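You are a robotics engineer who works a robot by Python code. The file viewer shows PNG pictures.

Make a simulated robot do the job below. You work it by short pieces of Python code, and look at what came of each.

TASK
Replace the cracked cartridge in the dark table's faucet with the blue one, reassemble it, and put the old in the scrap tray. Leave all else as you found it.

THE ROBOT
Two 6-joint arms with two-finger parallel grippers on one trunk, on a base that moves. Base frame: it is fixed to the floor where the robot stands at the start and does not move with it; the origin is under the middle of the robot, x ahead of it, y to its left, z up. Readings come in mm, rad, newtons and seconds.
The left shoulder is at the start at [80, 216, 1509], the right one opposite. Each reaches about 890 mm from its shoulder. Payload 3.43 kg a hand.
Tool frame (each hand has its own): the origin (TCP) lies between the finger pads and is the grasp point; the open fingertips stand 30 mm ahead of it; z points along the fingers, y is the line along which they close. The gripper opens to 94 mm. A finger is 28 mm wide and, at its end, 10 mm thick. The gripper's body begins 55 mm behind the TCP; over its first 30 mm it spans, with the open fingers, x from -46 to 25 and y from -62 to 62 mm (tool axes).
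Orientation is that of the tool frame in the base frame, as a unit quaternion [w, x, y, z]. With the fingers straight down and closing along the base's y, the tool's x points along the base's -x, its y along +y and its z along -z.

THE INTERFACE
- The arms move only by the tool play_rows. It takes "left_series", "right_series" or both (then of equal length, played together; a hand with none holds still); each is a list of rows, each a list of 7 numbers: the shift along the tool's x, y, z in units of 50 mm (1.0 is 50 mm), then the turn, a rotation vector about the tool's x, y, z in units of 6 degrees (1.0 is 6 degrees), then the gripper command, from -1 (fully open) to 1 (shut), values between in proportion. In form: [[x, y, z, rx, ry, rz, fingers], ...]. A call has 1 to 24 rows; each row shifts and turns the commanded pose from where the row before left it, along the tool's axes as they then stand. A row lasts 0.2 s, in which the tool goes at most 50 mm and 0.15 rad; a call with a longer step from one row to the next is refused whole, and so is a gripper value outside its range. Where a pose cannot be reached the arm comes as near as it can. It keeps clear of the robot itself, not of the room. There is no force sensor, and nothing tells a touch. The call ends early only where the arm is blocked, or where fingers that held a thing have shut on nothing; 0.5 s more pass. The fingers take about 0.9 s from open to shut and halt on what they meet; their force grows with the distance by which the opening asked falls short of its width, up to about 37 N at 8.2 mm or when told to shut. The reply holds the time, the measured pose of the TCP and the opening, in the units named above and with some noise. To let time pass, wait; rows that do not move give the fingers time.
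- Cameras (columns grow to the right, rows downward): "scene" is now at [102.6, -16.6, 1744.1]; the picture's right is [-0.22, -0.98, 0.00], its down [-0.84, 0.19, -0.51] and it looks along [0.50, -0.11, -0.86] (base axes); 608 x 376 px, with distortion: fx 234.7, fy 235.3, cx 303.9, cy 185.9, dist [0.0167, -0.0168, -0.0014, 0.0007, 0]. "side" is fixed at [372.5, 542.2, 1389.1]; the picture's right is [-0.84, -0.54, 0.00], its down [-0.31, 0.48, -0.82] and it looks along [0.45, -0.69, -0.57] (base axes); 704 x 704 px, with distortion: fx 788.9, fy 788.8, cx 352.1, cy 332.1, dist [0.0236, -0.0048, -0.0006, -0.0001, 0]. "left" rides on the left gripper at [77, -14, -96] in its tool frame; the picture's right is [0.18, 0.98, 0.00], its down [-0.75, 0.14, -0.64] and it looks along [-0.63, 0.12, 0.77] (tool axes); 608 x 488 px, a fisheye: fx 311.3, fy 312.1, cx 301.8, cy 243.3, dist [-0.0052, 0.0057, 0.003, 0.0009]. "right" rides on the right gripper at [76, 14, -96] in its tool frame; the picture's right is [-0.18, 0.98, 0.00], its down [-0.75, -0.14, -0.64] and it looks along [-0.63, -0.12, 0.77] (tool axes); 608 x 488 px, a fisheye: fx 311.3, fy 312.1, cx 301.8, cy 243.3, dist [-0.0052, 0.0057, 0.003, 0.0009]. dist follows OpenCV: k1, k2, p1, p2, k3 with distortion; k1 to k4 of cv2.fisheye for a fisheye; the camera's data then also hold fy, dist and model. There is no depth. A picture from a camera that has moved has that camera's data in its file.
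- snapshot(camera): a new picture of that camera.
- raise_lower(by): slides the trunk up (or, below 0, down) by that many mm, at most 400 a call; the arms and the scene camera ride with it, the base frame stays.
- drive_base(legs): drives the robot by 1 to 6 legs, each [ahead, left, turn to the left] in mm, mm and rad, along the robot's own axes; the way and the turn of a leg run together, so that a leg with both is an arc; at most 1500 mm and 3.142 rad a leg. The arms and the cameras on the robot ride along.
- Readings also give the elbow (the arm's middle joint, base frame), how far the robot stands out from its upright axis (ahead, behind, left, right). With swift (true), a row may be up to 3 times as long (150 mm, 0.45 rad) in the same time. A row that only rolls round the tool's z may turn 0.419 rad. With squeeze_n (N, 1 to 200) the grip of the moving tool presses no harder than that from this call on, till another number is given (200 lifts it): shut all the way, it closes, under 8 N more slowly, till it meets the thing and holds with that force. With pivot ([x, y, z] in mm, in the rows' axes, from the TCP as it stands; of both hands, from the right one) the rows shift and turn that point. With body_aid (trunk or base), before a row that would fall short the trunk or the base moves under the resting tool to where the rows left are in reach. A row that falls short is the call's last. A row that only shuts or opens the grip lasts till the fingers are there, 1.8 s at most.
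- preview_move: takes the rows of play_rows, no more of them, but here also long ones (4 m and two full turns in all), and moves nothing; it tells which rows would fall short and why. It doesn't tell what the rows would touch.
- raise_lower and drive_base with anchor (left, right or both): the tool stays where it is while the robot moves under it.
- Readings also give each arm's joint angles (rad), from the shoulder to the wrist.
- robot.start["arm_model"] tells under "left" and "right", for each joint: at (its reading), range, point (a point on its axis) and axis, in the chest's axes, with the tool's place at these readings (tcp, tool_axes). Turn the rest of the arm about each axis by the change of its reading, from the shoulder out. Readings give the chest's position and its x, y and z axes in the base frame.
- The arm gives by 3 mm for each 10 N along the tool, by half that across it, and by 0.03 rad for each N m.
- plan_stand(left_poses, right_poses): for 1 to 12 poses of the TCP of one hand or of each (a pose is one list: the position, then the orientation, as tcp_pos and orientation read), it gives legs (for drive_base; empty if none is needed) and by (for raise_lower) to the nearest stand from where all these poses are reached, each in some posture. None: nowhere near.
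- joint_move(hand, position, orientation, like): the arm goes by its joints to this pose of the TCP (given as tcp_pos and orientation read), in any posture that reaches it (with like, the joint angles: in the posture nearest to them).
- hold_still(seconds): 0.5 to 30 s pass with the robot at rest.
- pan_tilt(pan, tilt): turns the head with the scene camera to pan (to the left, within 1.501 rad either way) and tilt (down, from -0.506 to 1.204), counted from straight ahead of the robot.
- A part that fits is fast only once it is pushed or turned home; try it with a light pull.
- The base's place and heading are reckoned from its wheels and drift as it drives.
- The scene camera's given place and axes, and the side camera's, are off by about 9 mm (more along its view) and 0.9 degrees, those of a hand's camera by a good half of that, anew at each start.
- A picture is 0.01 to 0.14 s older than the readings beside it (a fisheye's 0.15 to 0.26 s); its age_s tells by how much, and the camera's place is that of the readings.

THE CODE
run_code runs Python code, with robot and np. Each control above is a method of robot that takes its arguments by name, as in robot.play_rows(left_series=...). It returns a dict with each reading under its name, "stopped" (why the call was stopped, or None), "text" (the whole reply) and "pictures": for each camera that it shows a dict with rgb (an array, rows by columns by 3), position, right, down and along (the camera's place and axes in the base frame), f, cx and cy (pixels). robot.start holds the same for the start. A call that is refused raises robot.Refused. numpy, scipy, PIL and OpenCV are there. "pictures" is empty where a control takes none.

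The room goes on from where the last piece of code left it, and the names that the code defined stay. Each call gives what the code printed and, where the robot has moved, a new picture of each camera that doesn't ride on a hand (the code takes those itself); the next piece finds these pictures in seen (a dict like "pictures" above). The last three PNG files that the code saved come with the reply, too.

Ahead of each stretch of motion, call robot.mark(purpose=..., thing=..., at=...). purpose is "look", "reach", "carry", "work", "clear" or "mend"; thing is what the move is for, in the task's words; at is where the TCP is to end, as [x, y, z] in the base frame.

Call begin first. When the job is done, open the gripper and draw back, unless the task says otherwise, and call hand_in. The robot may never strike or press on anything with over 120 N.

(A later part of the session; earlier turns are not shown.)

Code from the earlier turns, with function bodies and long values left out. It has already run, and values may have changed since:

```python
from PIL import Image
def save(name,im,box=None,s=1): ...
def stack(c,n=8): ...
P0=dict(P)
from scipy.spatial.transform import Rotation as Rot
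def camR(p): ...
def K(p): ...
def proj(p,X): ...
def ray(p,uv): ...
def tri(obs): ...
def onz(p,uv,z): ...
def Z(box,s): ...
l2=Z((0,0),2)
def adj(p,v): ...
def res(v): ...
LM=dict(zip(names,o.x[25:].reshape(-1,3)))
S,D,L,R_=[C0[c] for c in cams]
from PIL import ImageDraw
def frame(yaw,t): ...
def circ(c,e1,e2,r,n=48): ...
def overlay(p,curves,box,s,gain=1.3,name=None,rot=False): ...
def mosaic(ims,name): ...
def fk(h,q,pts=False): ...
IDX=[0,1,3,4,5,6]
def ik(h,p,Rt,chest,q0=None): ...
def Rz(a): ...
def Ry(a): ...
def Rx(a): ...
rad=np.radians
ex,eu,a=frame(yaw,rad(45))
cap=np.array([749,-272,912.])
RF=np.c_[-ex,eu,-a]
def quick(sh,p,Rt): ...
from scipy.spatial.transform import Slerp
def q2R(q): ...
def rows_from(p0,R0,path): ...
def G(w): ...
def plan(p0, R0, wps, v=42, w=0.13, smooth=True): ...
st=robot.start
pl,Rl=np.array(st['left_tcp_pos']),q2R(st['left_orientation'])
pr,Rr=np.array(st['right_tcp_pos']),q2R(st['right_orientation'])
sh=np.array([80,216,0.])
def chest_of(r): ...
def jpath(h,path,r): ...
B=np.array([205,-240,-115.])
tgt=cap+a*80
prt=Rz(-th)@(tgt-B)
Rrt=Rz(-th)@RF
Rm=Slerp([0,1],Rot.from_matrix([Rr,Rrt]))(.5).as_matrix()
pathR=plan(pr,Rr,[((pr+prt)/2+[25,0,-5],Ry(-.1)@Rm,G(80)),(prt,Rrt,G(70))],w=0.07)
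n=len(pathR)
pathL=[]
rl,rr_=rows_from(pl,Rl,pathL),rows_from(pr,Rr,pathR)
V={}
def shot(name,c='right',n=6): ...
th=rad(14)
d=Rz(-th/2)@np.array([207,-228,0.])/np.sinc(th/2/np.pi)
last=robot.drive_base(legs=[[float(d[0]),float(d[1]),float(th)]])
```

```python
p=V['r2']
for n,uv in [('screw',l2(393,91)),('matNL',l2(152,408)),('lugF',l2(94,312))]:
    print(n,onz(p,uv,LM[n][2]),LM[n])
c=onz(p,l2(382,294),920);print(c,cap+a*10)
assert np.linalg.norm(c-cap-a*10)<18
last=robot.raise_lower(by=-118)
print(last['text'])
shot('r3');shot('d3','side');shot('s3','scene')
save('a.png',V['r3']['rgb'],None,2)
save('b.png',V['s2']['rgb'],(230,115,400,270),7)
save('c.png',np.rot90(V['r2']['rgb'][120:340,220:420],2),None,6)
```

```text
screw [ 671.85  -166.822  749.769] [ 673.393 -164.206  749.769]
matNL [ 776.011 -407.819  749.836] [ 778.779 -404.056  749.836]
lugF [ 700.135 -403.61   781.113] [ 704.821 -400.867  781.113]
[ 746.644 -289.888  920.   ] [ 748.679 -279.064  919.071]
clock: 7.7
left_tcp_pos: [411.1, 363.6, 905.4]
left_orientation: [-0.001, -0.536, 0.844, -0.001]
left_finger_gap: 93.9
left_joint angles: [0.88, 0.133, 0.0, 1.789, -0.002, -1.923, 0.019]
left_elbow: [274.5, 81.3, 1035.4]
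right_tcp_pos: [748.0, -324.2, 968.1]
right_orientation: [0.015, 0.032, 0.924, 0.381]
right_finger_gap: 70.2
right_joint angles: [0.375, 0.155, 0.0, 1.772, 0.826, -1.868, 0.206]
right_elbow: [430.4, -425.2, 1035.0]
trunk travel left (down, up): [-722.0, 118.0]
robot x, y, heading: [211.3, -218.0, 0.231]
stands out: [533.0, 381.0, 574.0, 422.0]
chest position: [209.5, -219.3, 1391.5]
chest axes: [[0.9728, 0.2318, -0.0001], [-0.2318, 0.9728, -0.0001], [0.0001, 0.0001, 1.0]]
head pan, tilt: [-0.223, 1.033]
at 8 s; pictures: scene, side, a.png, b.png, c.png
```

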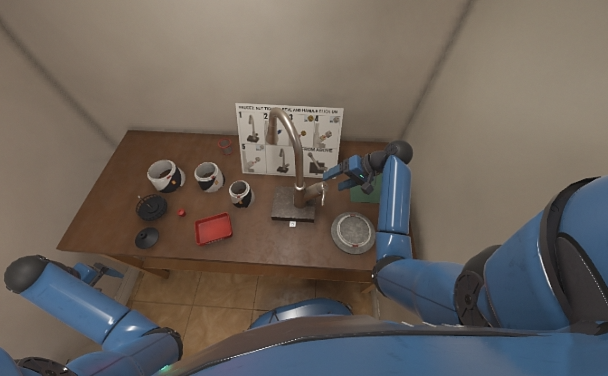

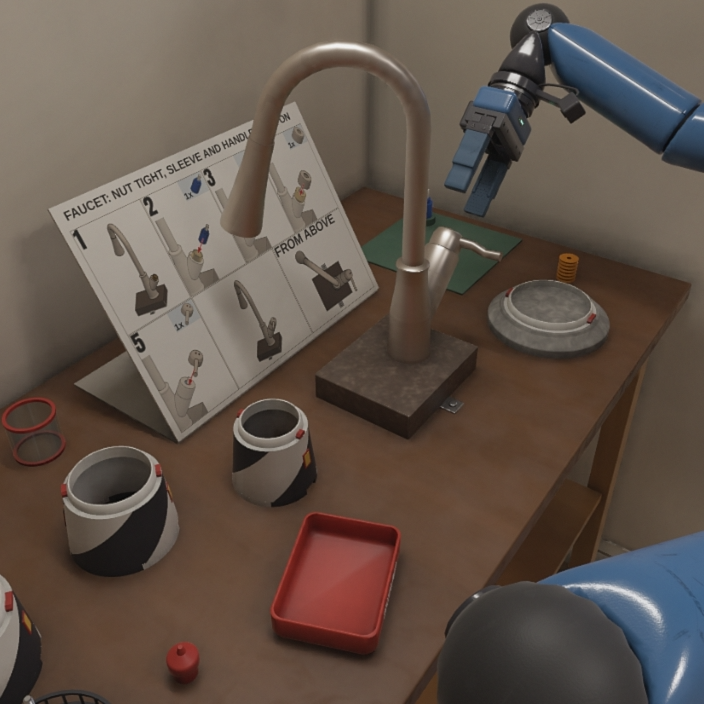

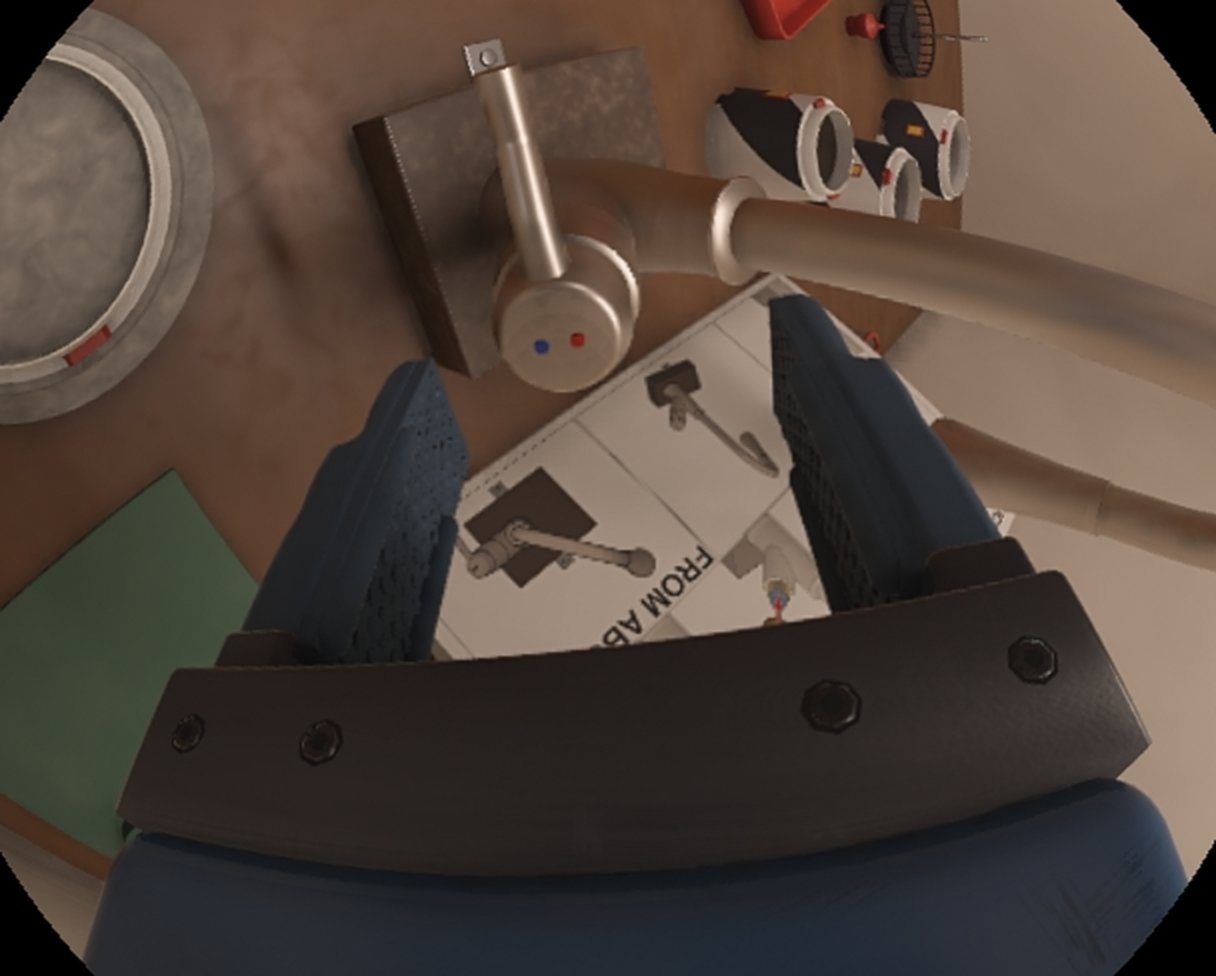

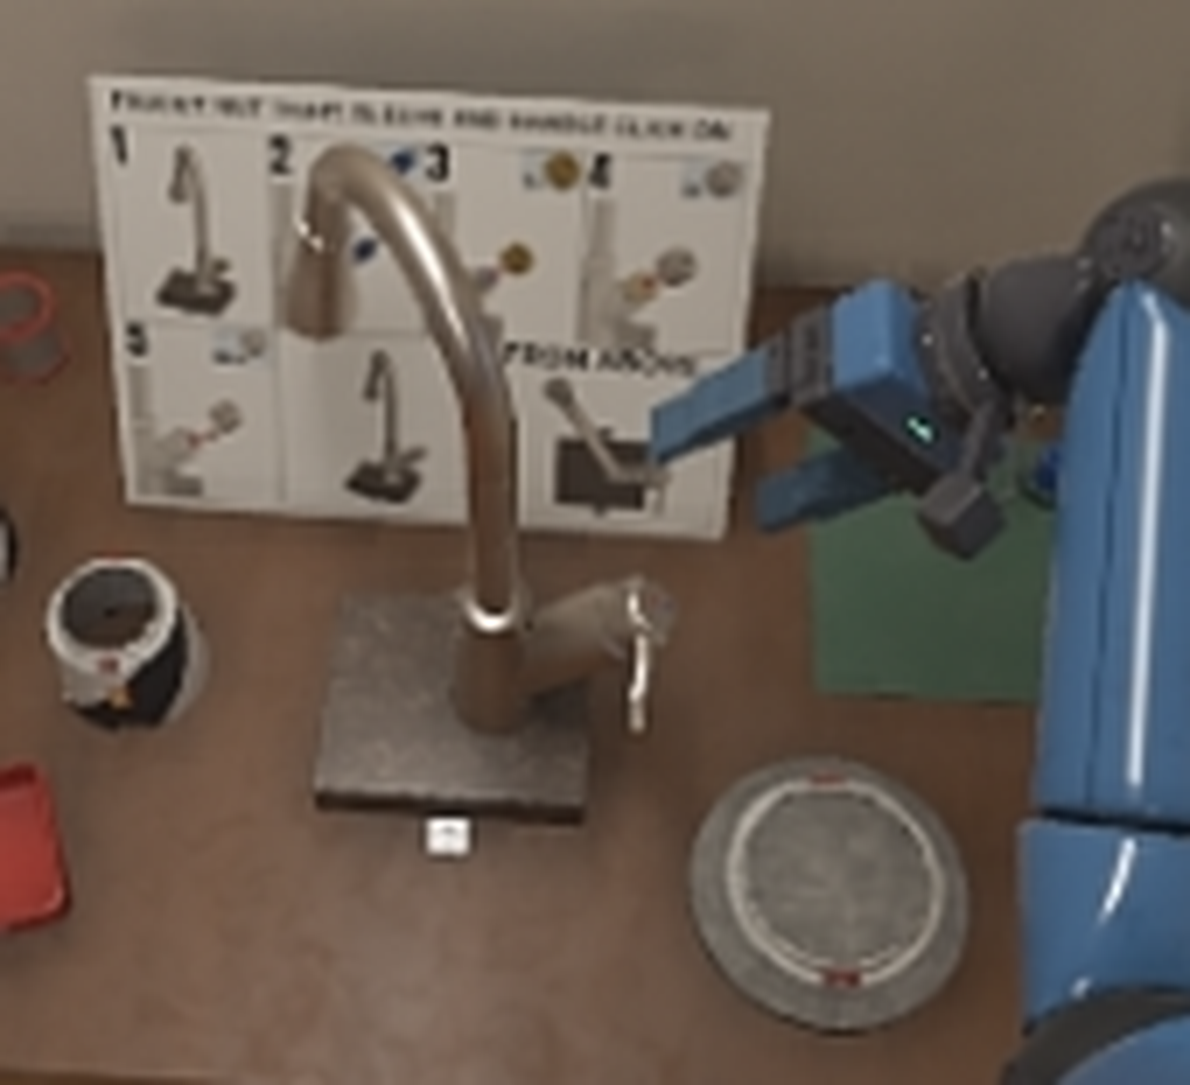

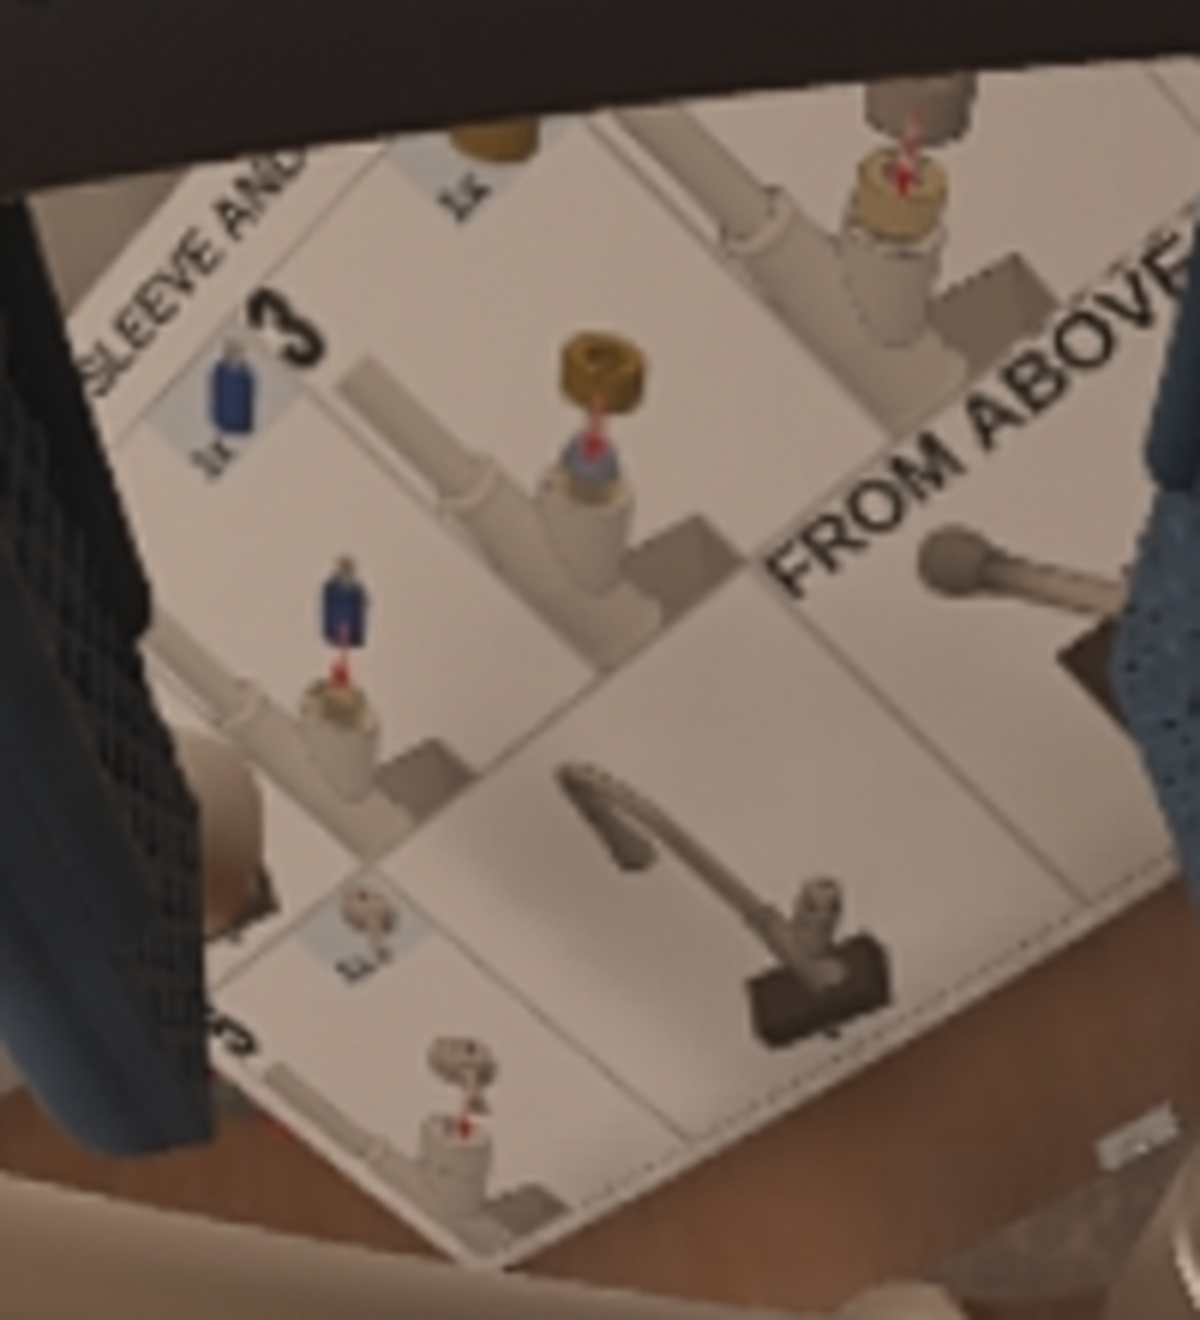

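```python
def toolcam(p):
    q=dict(p); q['position']=p['tR'].T@(p['position']-p['tp']); q['right'],q['down'],q['along']=(p['tR'].T@camR(p)).T; return q
p=dict(P0['right']);p['tp']=pr;p['tR']=Rr;p['gap']=94.1;V['r0']=p
for n in ['r0','r1','r2','r3']:
    q=toolcam(V[n]);print(n,q['position'],camR(q).T.ravel())
def seg(p,q,n=25): return np.linspace(np.array(p,float),np.array(q,float),n)
def fingers(gap):
    cv=[]
    for s in(-1,1):
        y=s*gap/2
        cv.append(np.vstack([seg((14,y,-30),(14,y,30)),seg((14,y,30),(-14,y,30)),seg((-14,y,30),(-14,y,-30)),seg((14,y,30),(14,y+s*10,30),8),seg((14,y+s*10,30),(14,y+s*10,0),12)]))
    return cv
q=toolcam(V['r3'])
overlay(q,fingers(70.2),(130,160,270,340),7,2.2,'a.png');overlay(q,fingers(70.2),(360,130,500,310),7,2.2,'b.png')
overlay(q,[],(50,290,580,420),3,2.5,'c.png')
```

```text
r0 [ 76.7    13.392 -96.073] [-0.184  0.983  0.002 -0.754 -0.14  -0.642 -0.63  -0.119  0.767]
r1 [ 76.612  14.097 -95.574] [-0.186  0.983 -0.    -0.752 -0.142 -0.644 -0.632 -0.119  0.765]
r2 [ 75.241  13.234 -95.618] [-0.183  0.983 -0.    -0.754 -0.141 -0.641 -0.63  -0.117  0.767]
r3 [ 76.521  13.628 -96.363] [-0.186  0.983  0.001 -0.753 -0.142 -0.643 -0.632 -0.121  0.766]
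at 8 s; pictures: a.png, b.png, c.png
```

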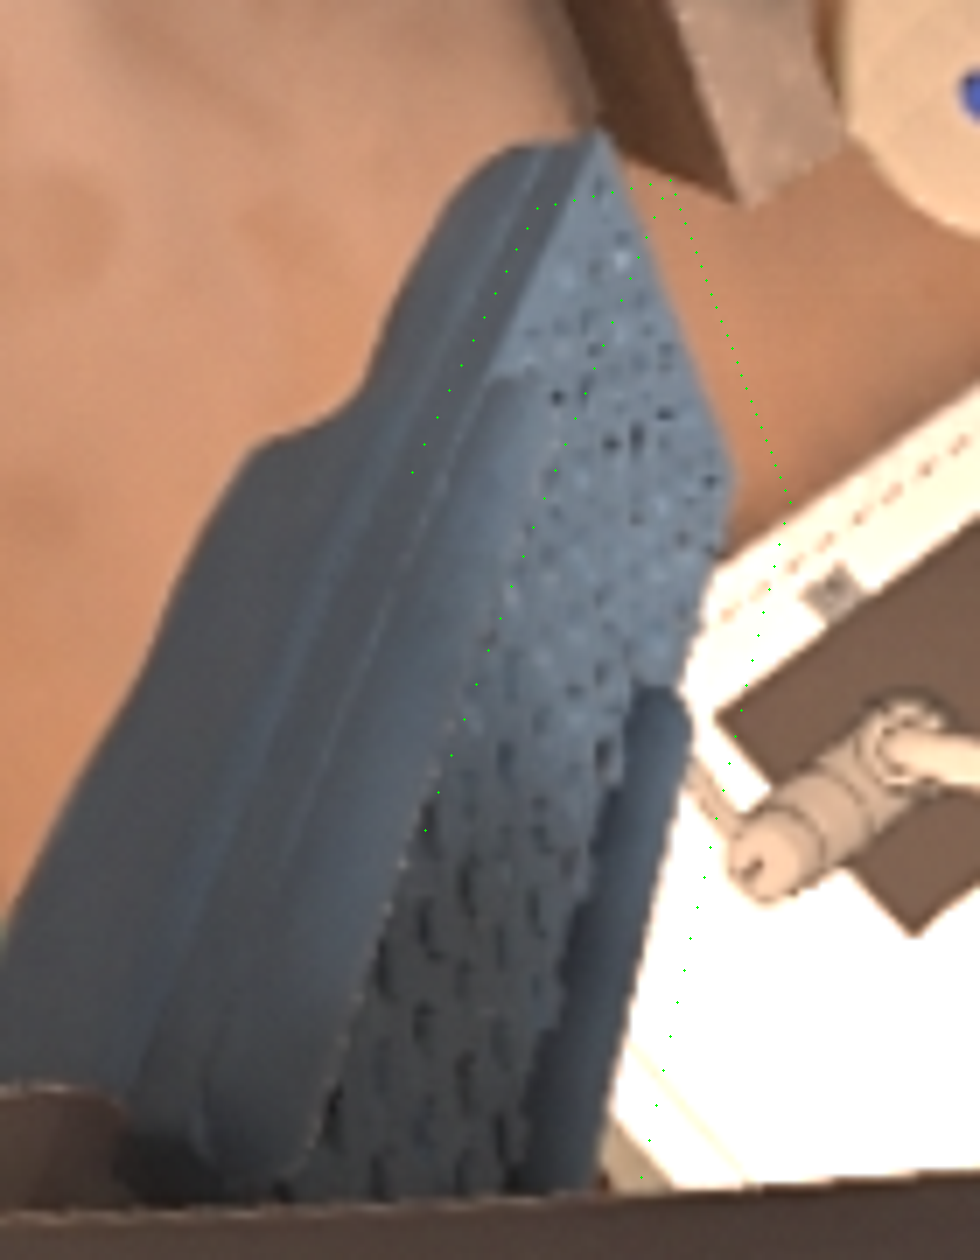

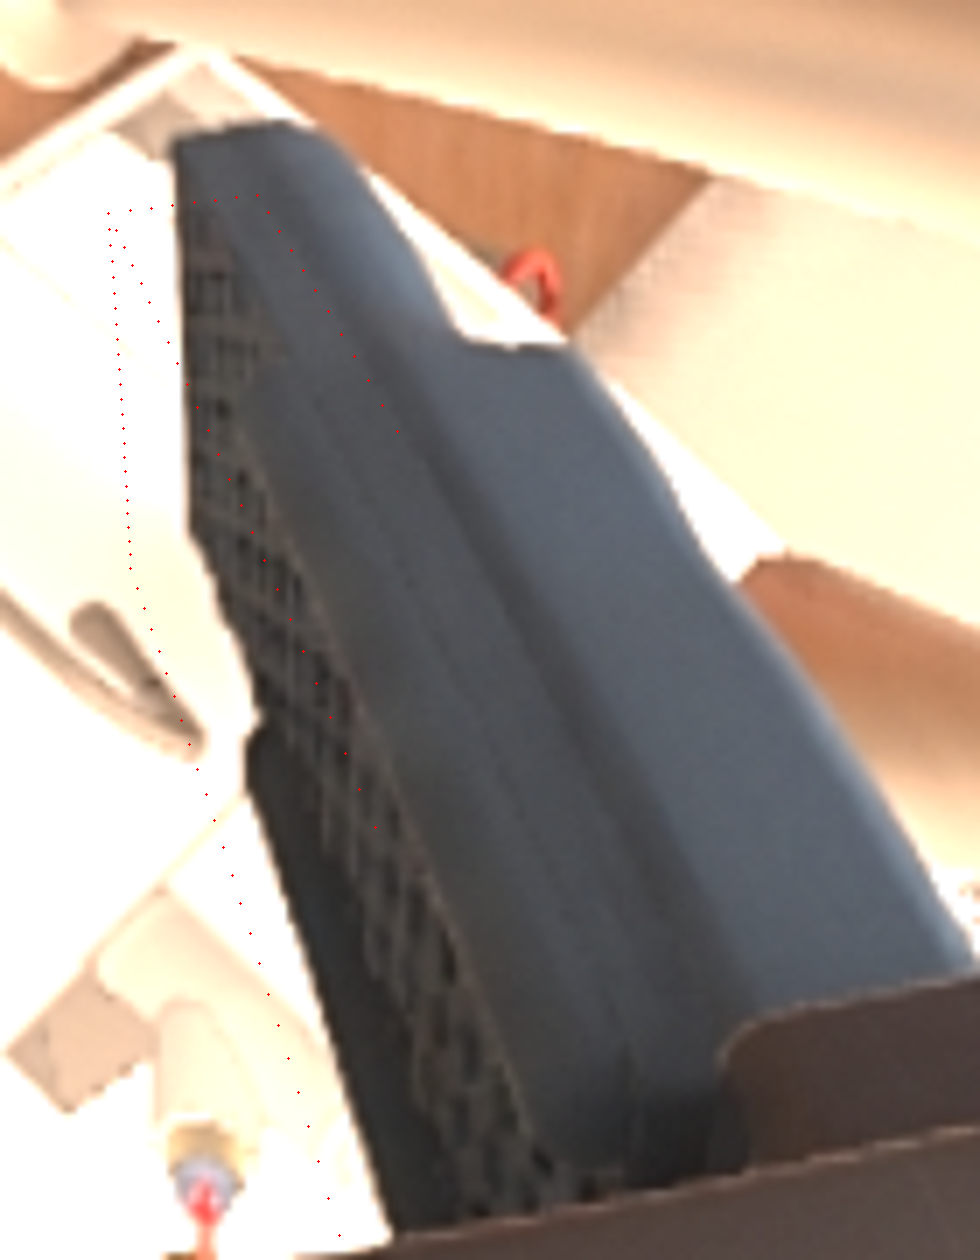

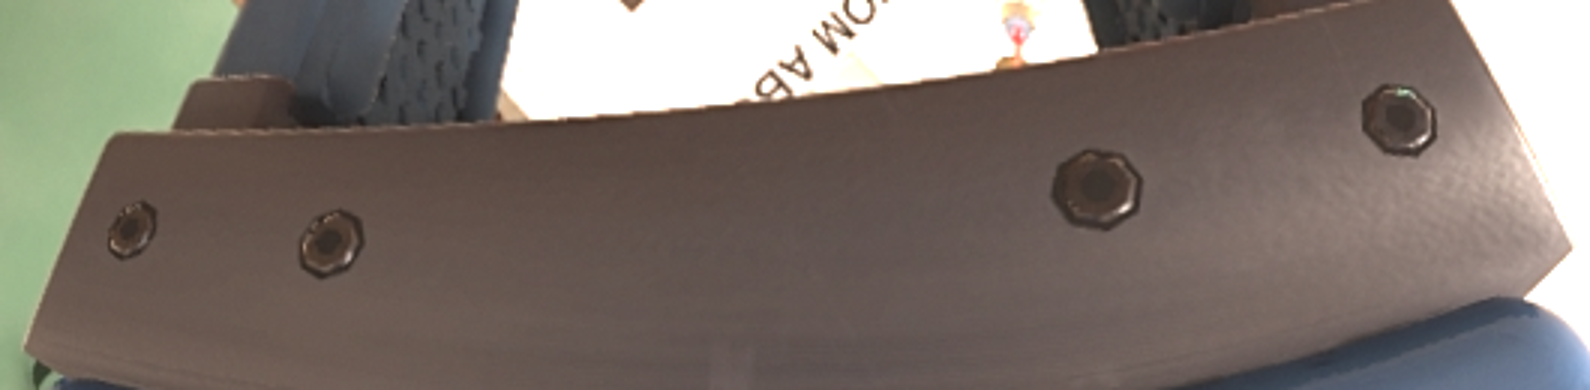

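```python
for i in range(4):
    p=robot.snapshot(camera='right')['pictures']['right']; print(p['position'],p['right']*1000,p['along']*1000)
q=toolcam(V['r0'])
mosaic([overlay(q,fingers(94.1),(120,170,230,290),7,2.0),overlay(q,fingers(94.1),(390,130,500,250),7,2.0)],'a.png')
q=toolcam(V['r1'])
mosaic([overlay(q,fingers(70.2),(140,160,250,280),7,2.0),overlay(q,fingers(70.2),(360,130,470,250),7,2.0)],'b.png')
def Dv(n): 
    q=dict(D);q['rgb']=V[n]['rgb'];return q
def tw(n,cv): return [V[n]['tp']+c@V[n]['tR'].T for c in cv]
mosaic([overlay(Dv('d1'),tw('d1',fingers(70.2)),(624,80,704,220),7,1.8),overlay(Dv('d2'),tw('d2',fingers(70.2)),(445,0,525,140),7,1.8),overlay(Dv('d3'),tw('d3',fingers(70.2)),(435,120,515,260),7,1.8)],'c.png')
```

```text
[ 667.3 -376.9 1045.8] [232.6 683.  692.4] [ 664.1  408.5 -626.1]
[ 667.3 -376.9 1045.8] [232.6 683.  692.4] [ 664.1  408.5 -626.1]
[ 667.3 -376.9 1045.8] [232.6 683.  692.4] [ 664.1  408.5 -626.1]
[ 667.3 -376.9 1045.8] [232.6 683.  692.4] [ 664.1  408.5 -626.1]
at 8 s; pictures: a.png, b.png, c.png
```

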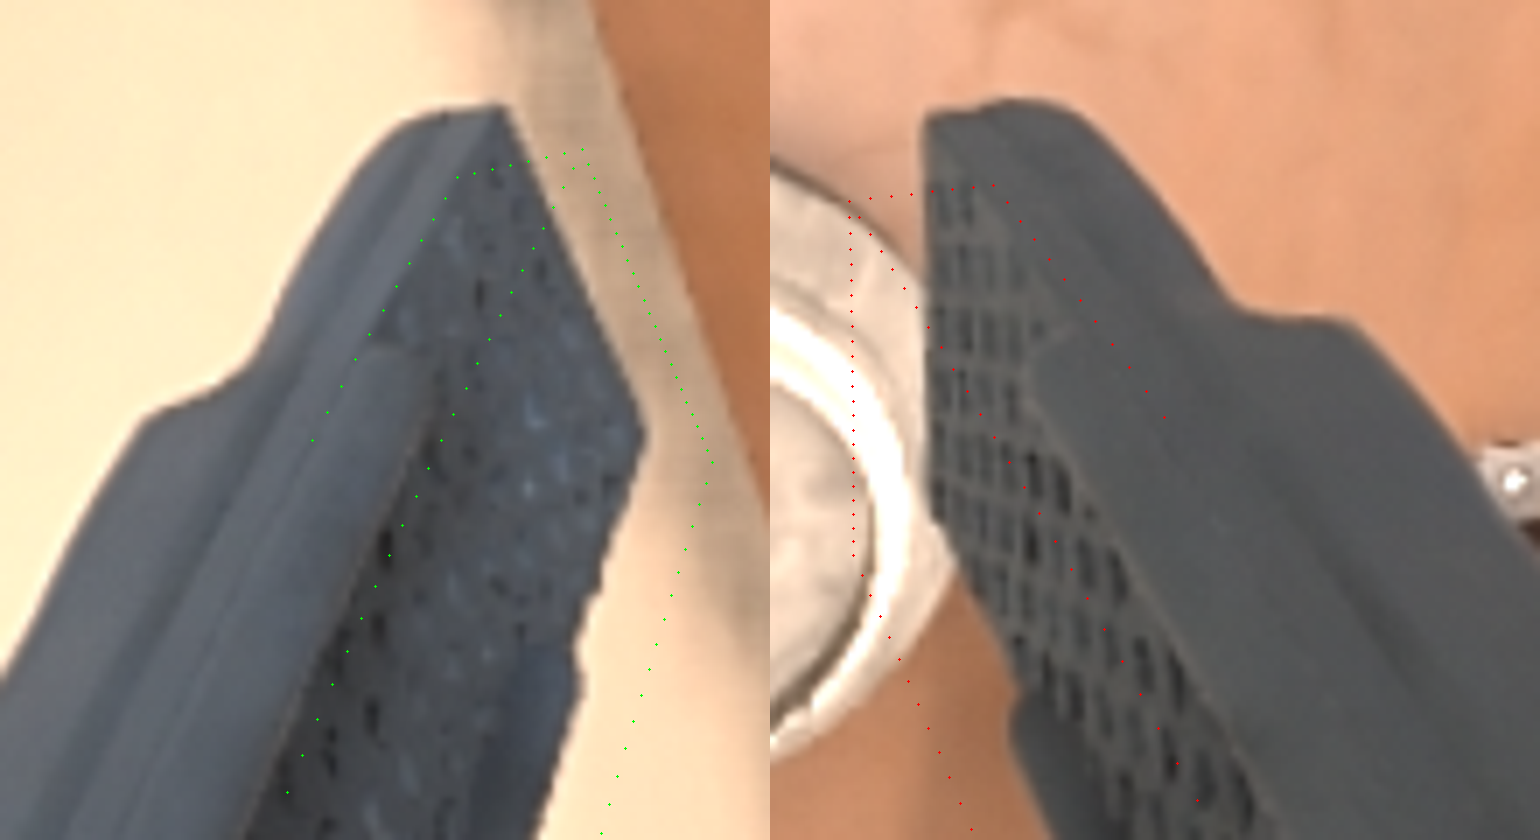

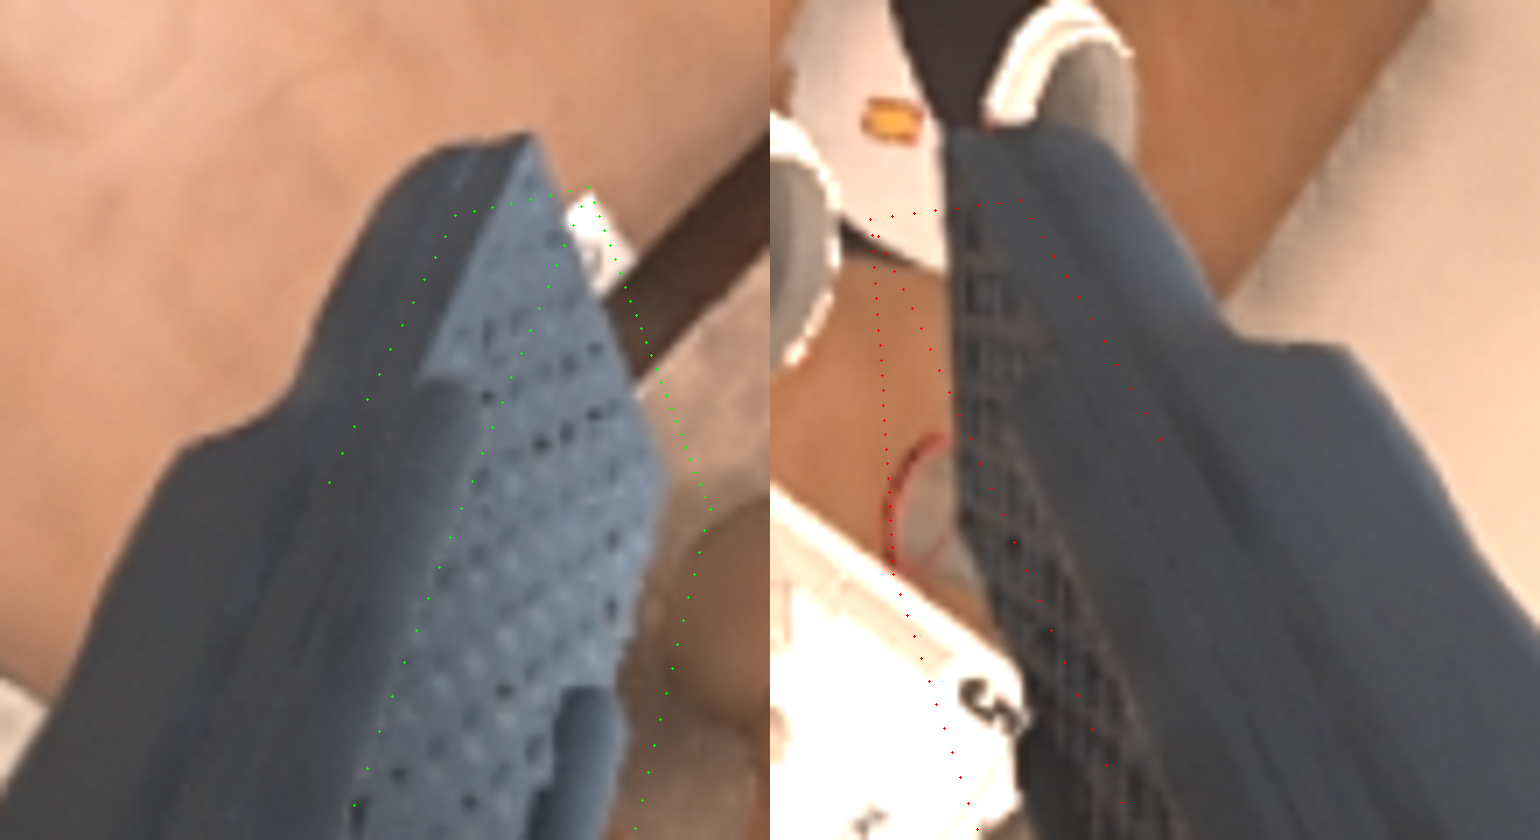

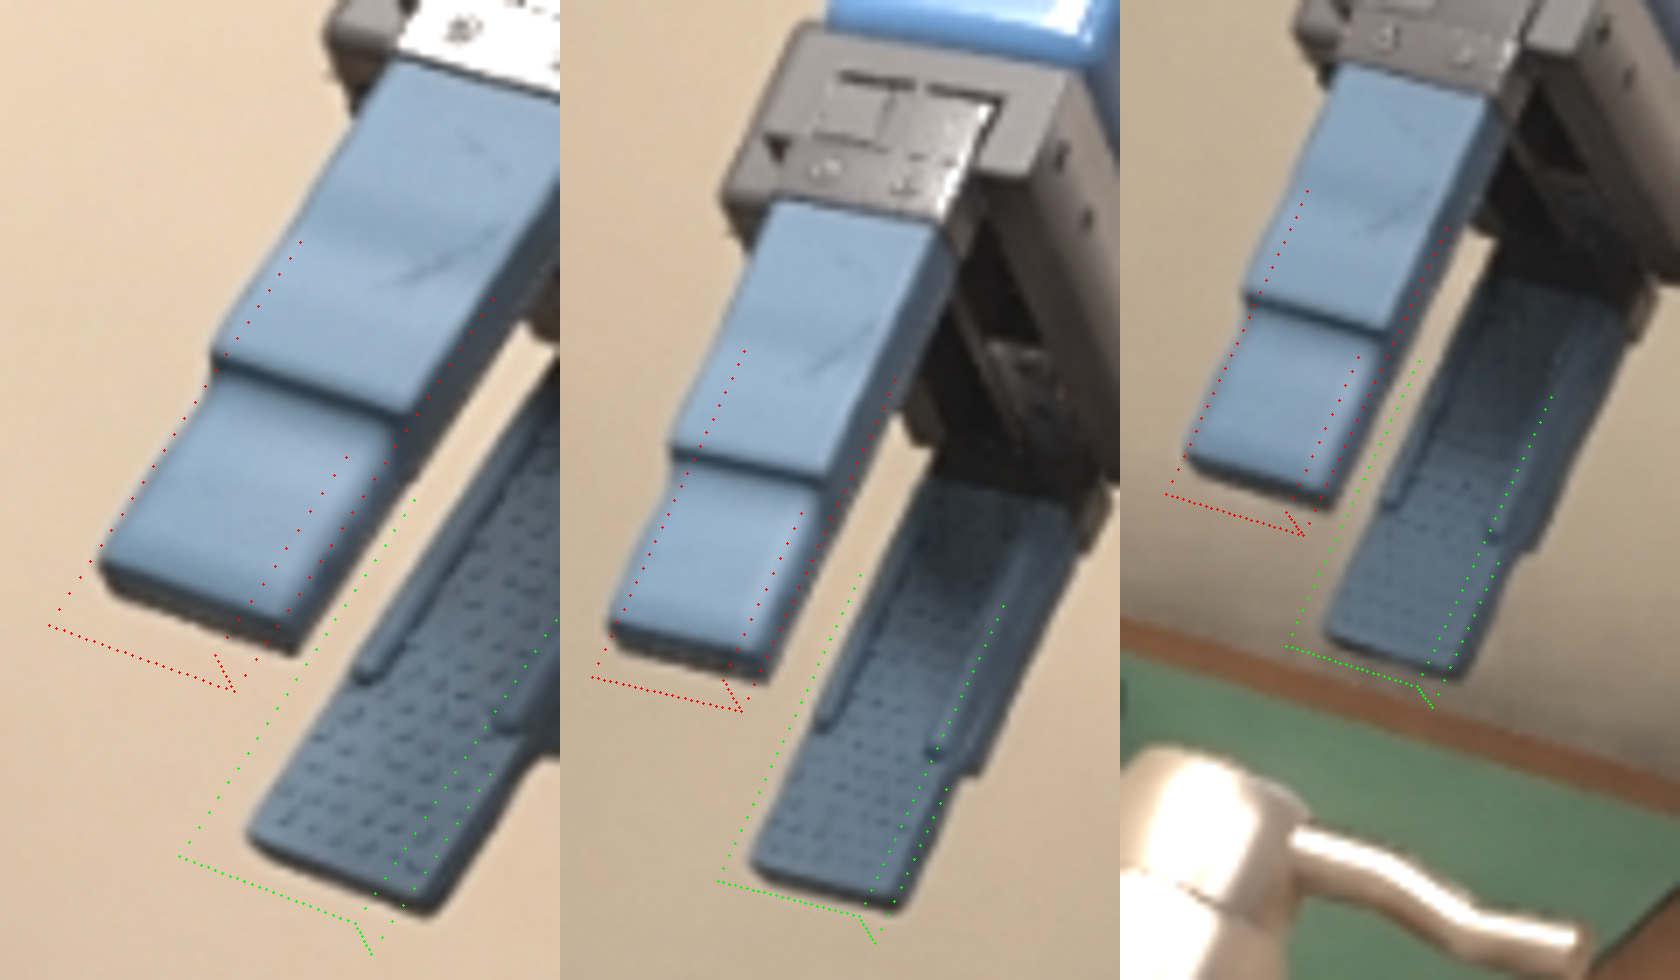

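```python
guess={
'r1':{'baseTNL':l2(547,343),'baseBNL':l2(523,337),'baseTFL':l2(607,452),'lugN':l2(168,584),'cupLug':l2(699,307)},
'r2':{'screw':l2(393,91),'matNL':l2(152,408),'lugF':l2(94,312),'baseTNR':l2(303,146),'baseBNR':l2(288,152),'baseTNL':l2(521,70),'baseTFR':l2(381,339),'cupLug':l2(691,104),'red':l2(393,291),'blue':l2(371,297)},
'r3':{'screw':l2(487,58),'matNL':l2(172,468),'lugF':l2(87,346),'baseTNR':l2(384,117),'baseBNR':l2(353,127),'baseTNL':l2(639,46),'baseTFR':l2(471,378),'cupLug':l2(819,103),'red':l2(577,340),'blue':l2(541,346)},
'd3':{'matNR':(521,241),'matNL':(461.5,293),'baseTNR':(477,348),'baseTNL':(408,416),'baseTFL':(315,375),'screw':(452,403)}}
def crops(items,name,h=10,s=10,cols=8,gain=1.6):
    W=(2*h+1)*s; m=Image.new('RGB',(W*min(cols,len(items)),W*((len(items)+cols-1)//cols)));d=ImageDraw.Draw(m)
    for i,(v,n,uv) in enumerate(items):
        u0,v0=int(round(uv[0]))-h,int(round(uv[1]))-h
        im=Image.fromarray(np.clip(V[v]['rgb']*gain,0,255).astype(np.uint8)).crop((u0,v0,u0+2*h+1,v0+2*h+1)).resize((W,W),Image.BICUBIC)
        x,y=(i%cols)*W,(i//cols)*W;m.paste(im,(x,y));d.text((x+3,y+3),v+' '+n,fill='yellow')
        cx,cy=x+(uv[0]-u0+.5)*s,y+(uv[1]-v0+.5)*s
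        for k in(-1,1): d.line([cx+k*6,cy,cx+k*20,cy],fill='cyan');d.line([cx,cy+k*6,cx,cy+k*20],fill='cyan')
        d.rectangle([x,y,x+W,y+W],outline='black')
    m.save(name)
crops([(v,n,uv) for v in guess for n,uv in guess[v].items()],'a.png',h=9)
overlay(V['r3'],[],(220,20,400,210),7,1.5,'b.png')
overlay(V['r2'],[],(140,50,300,180),8,1.5,'c.png')
```

```text
at 8 s; pictures: a.png, b.png, c.png
```

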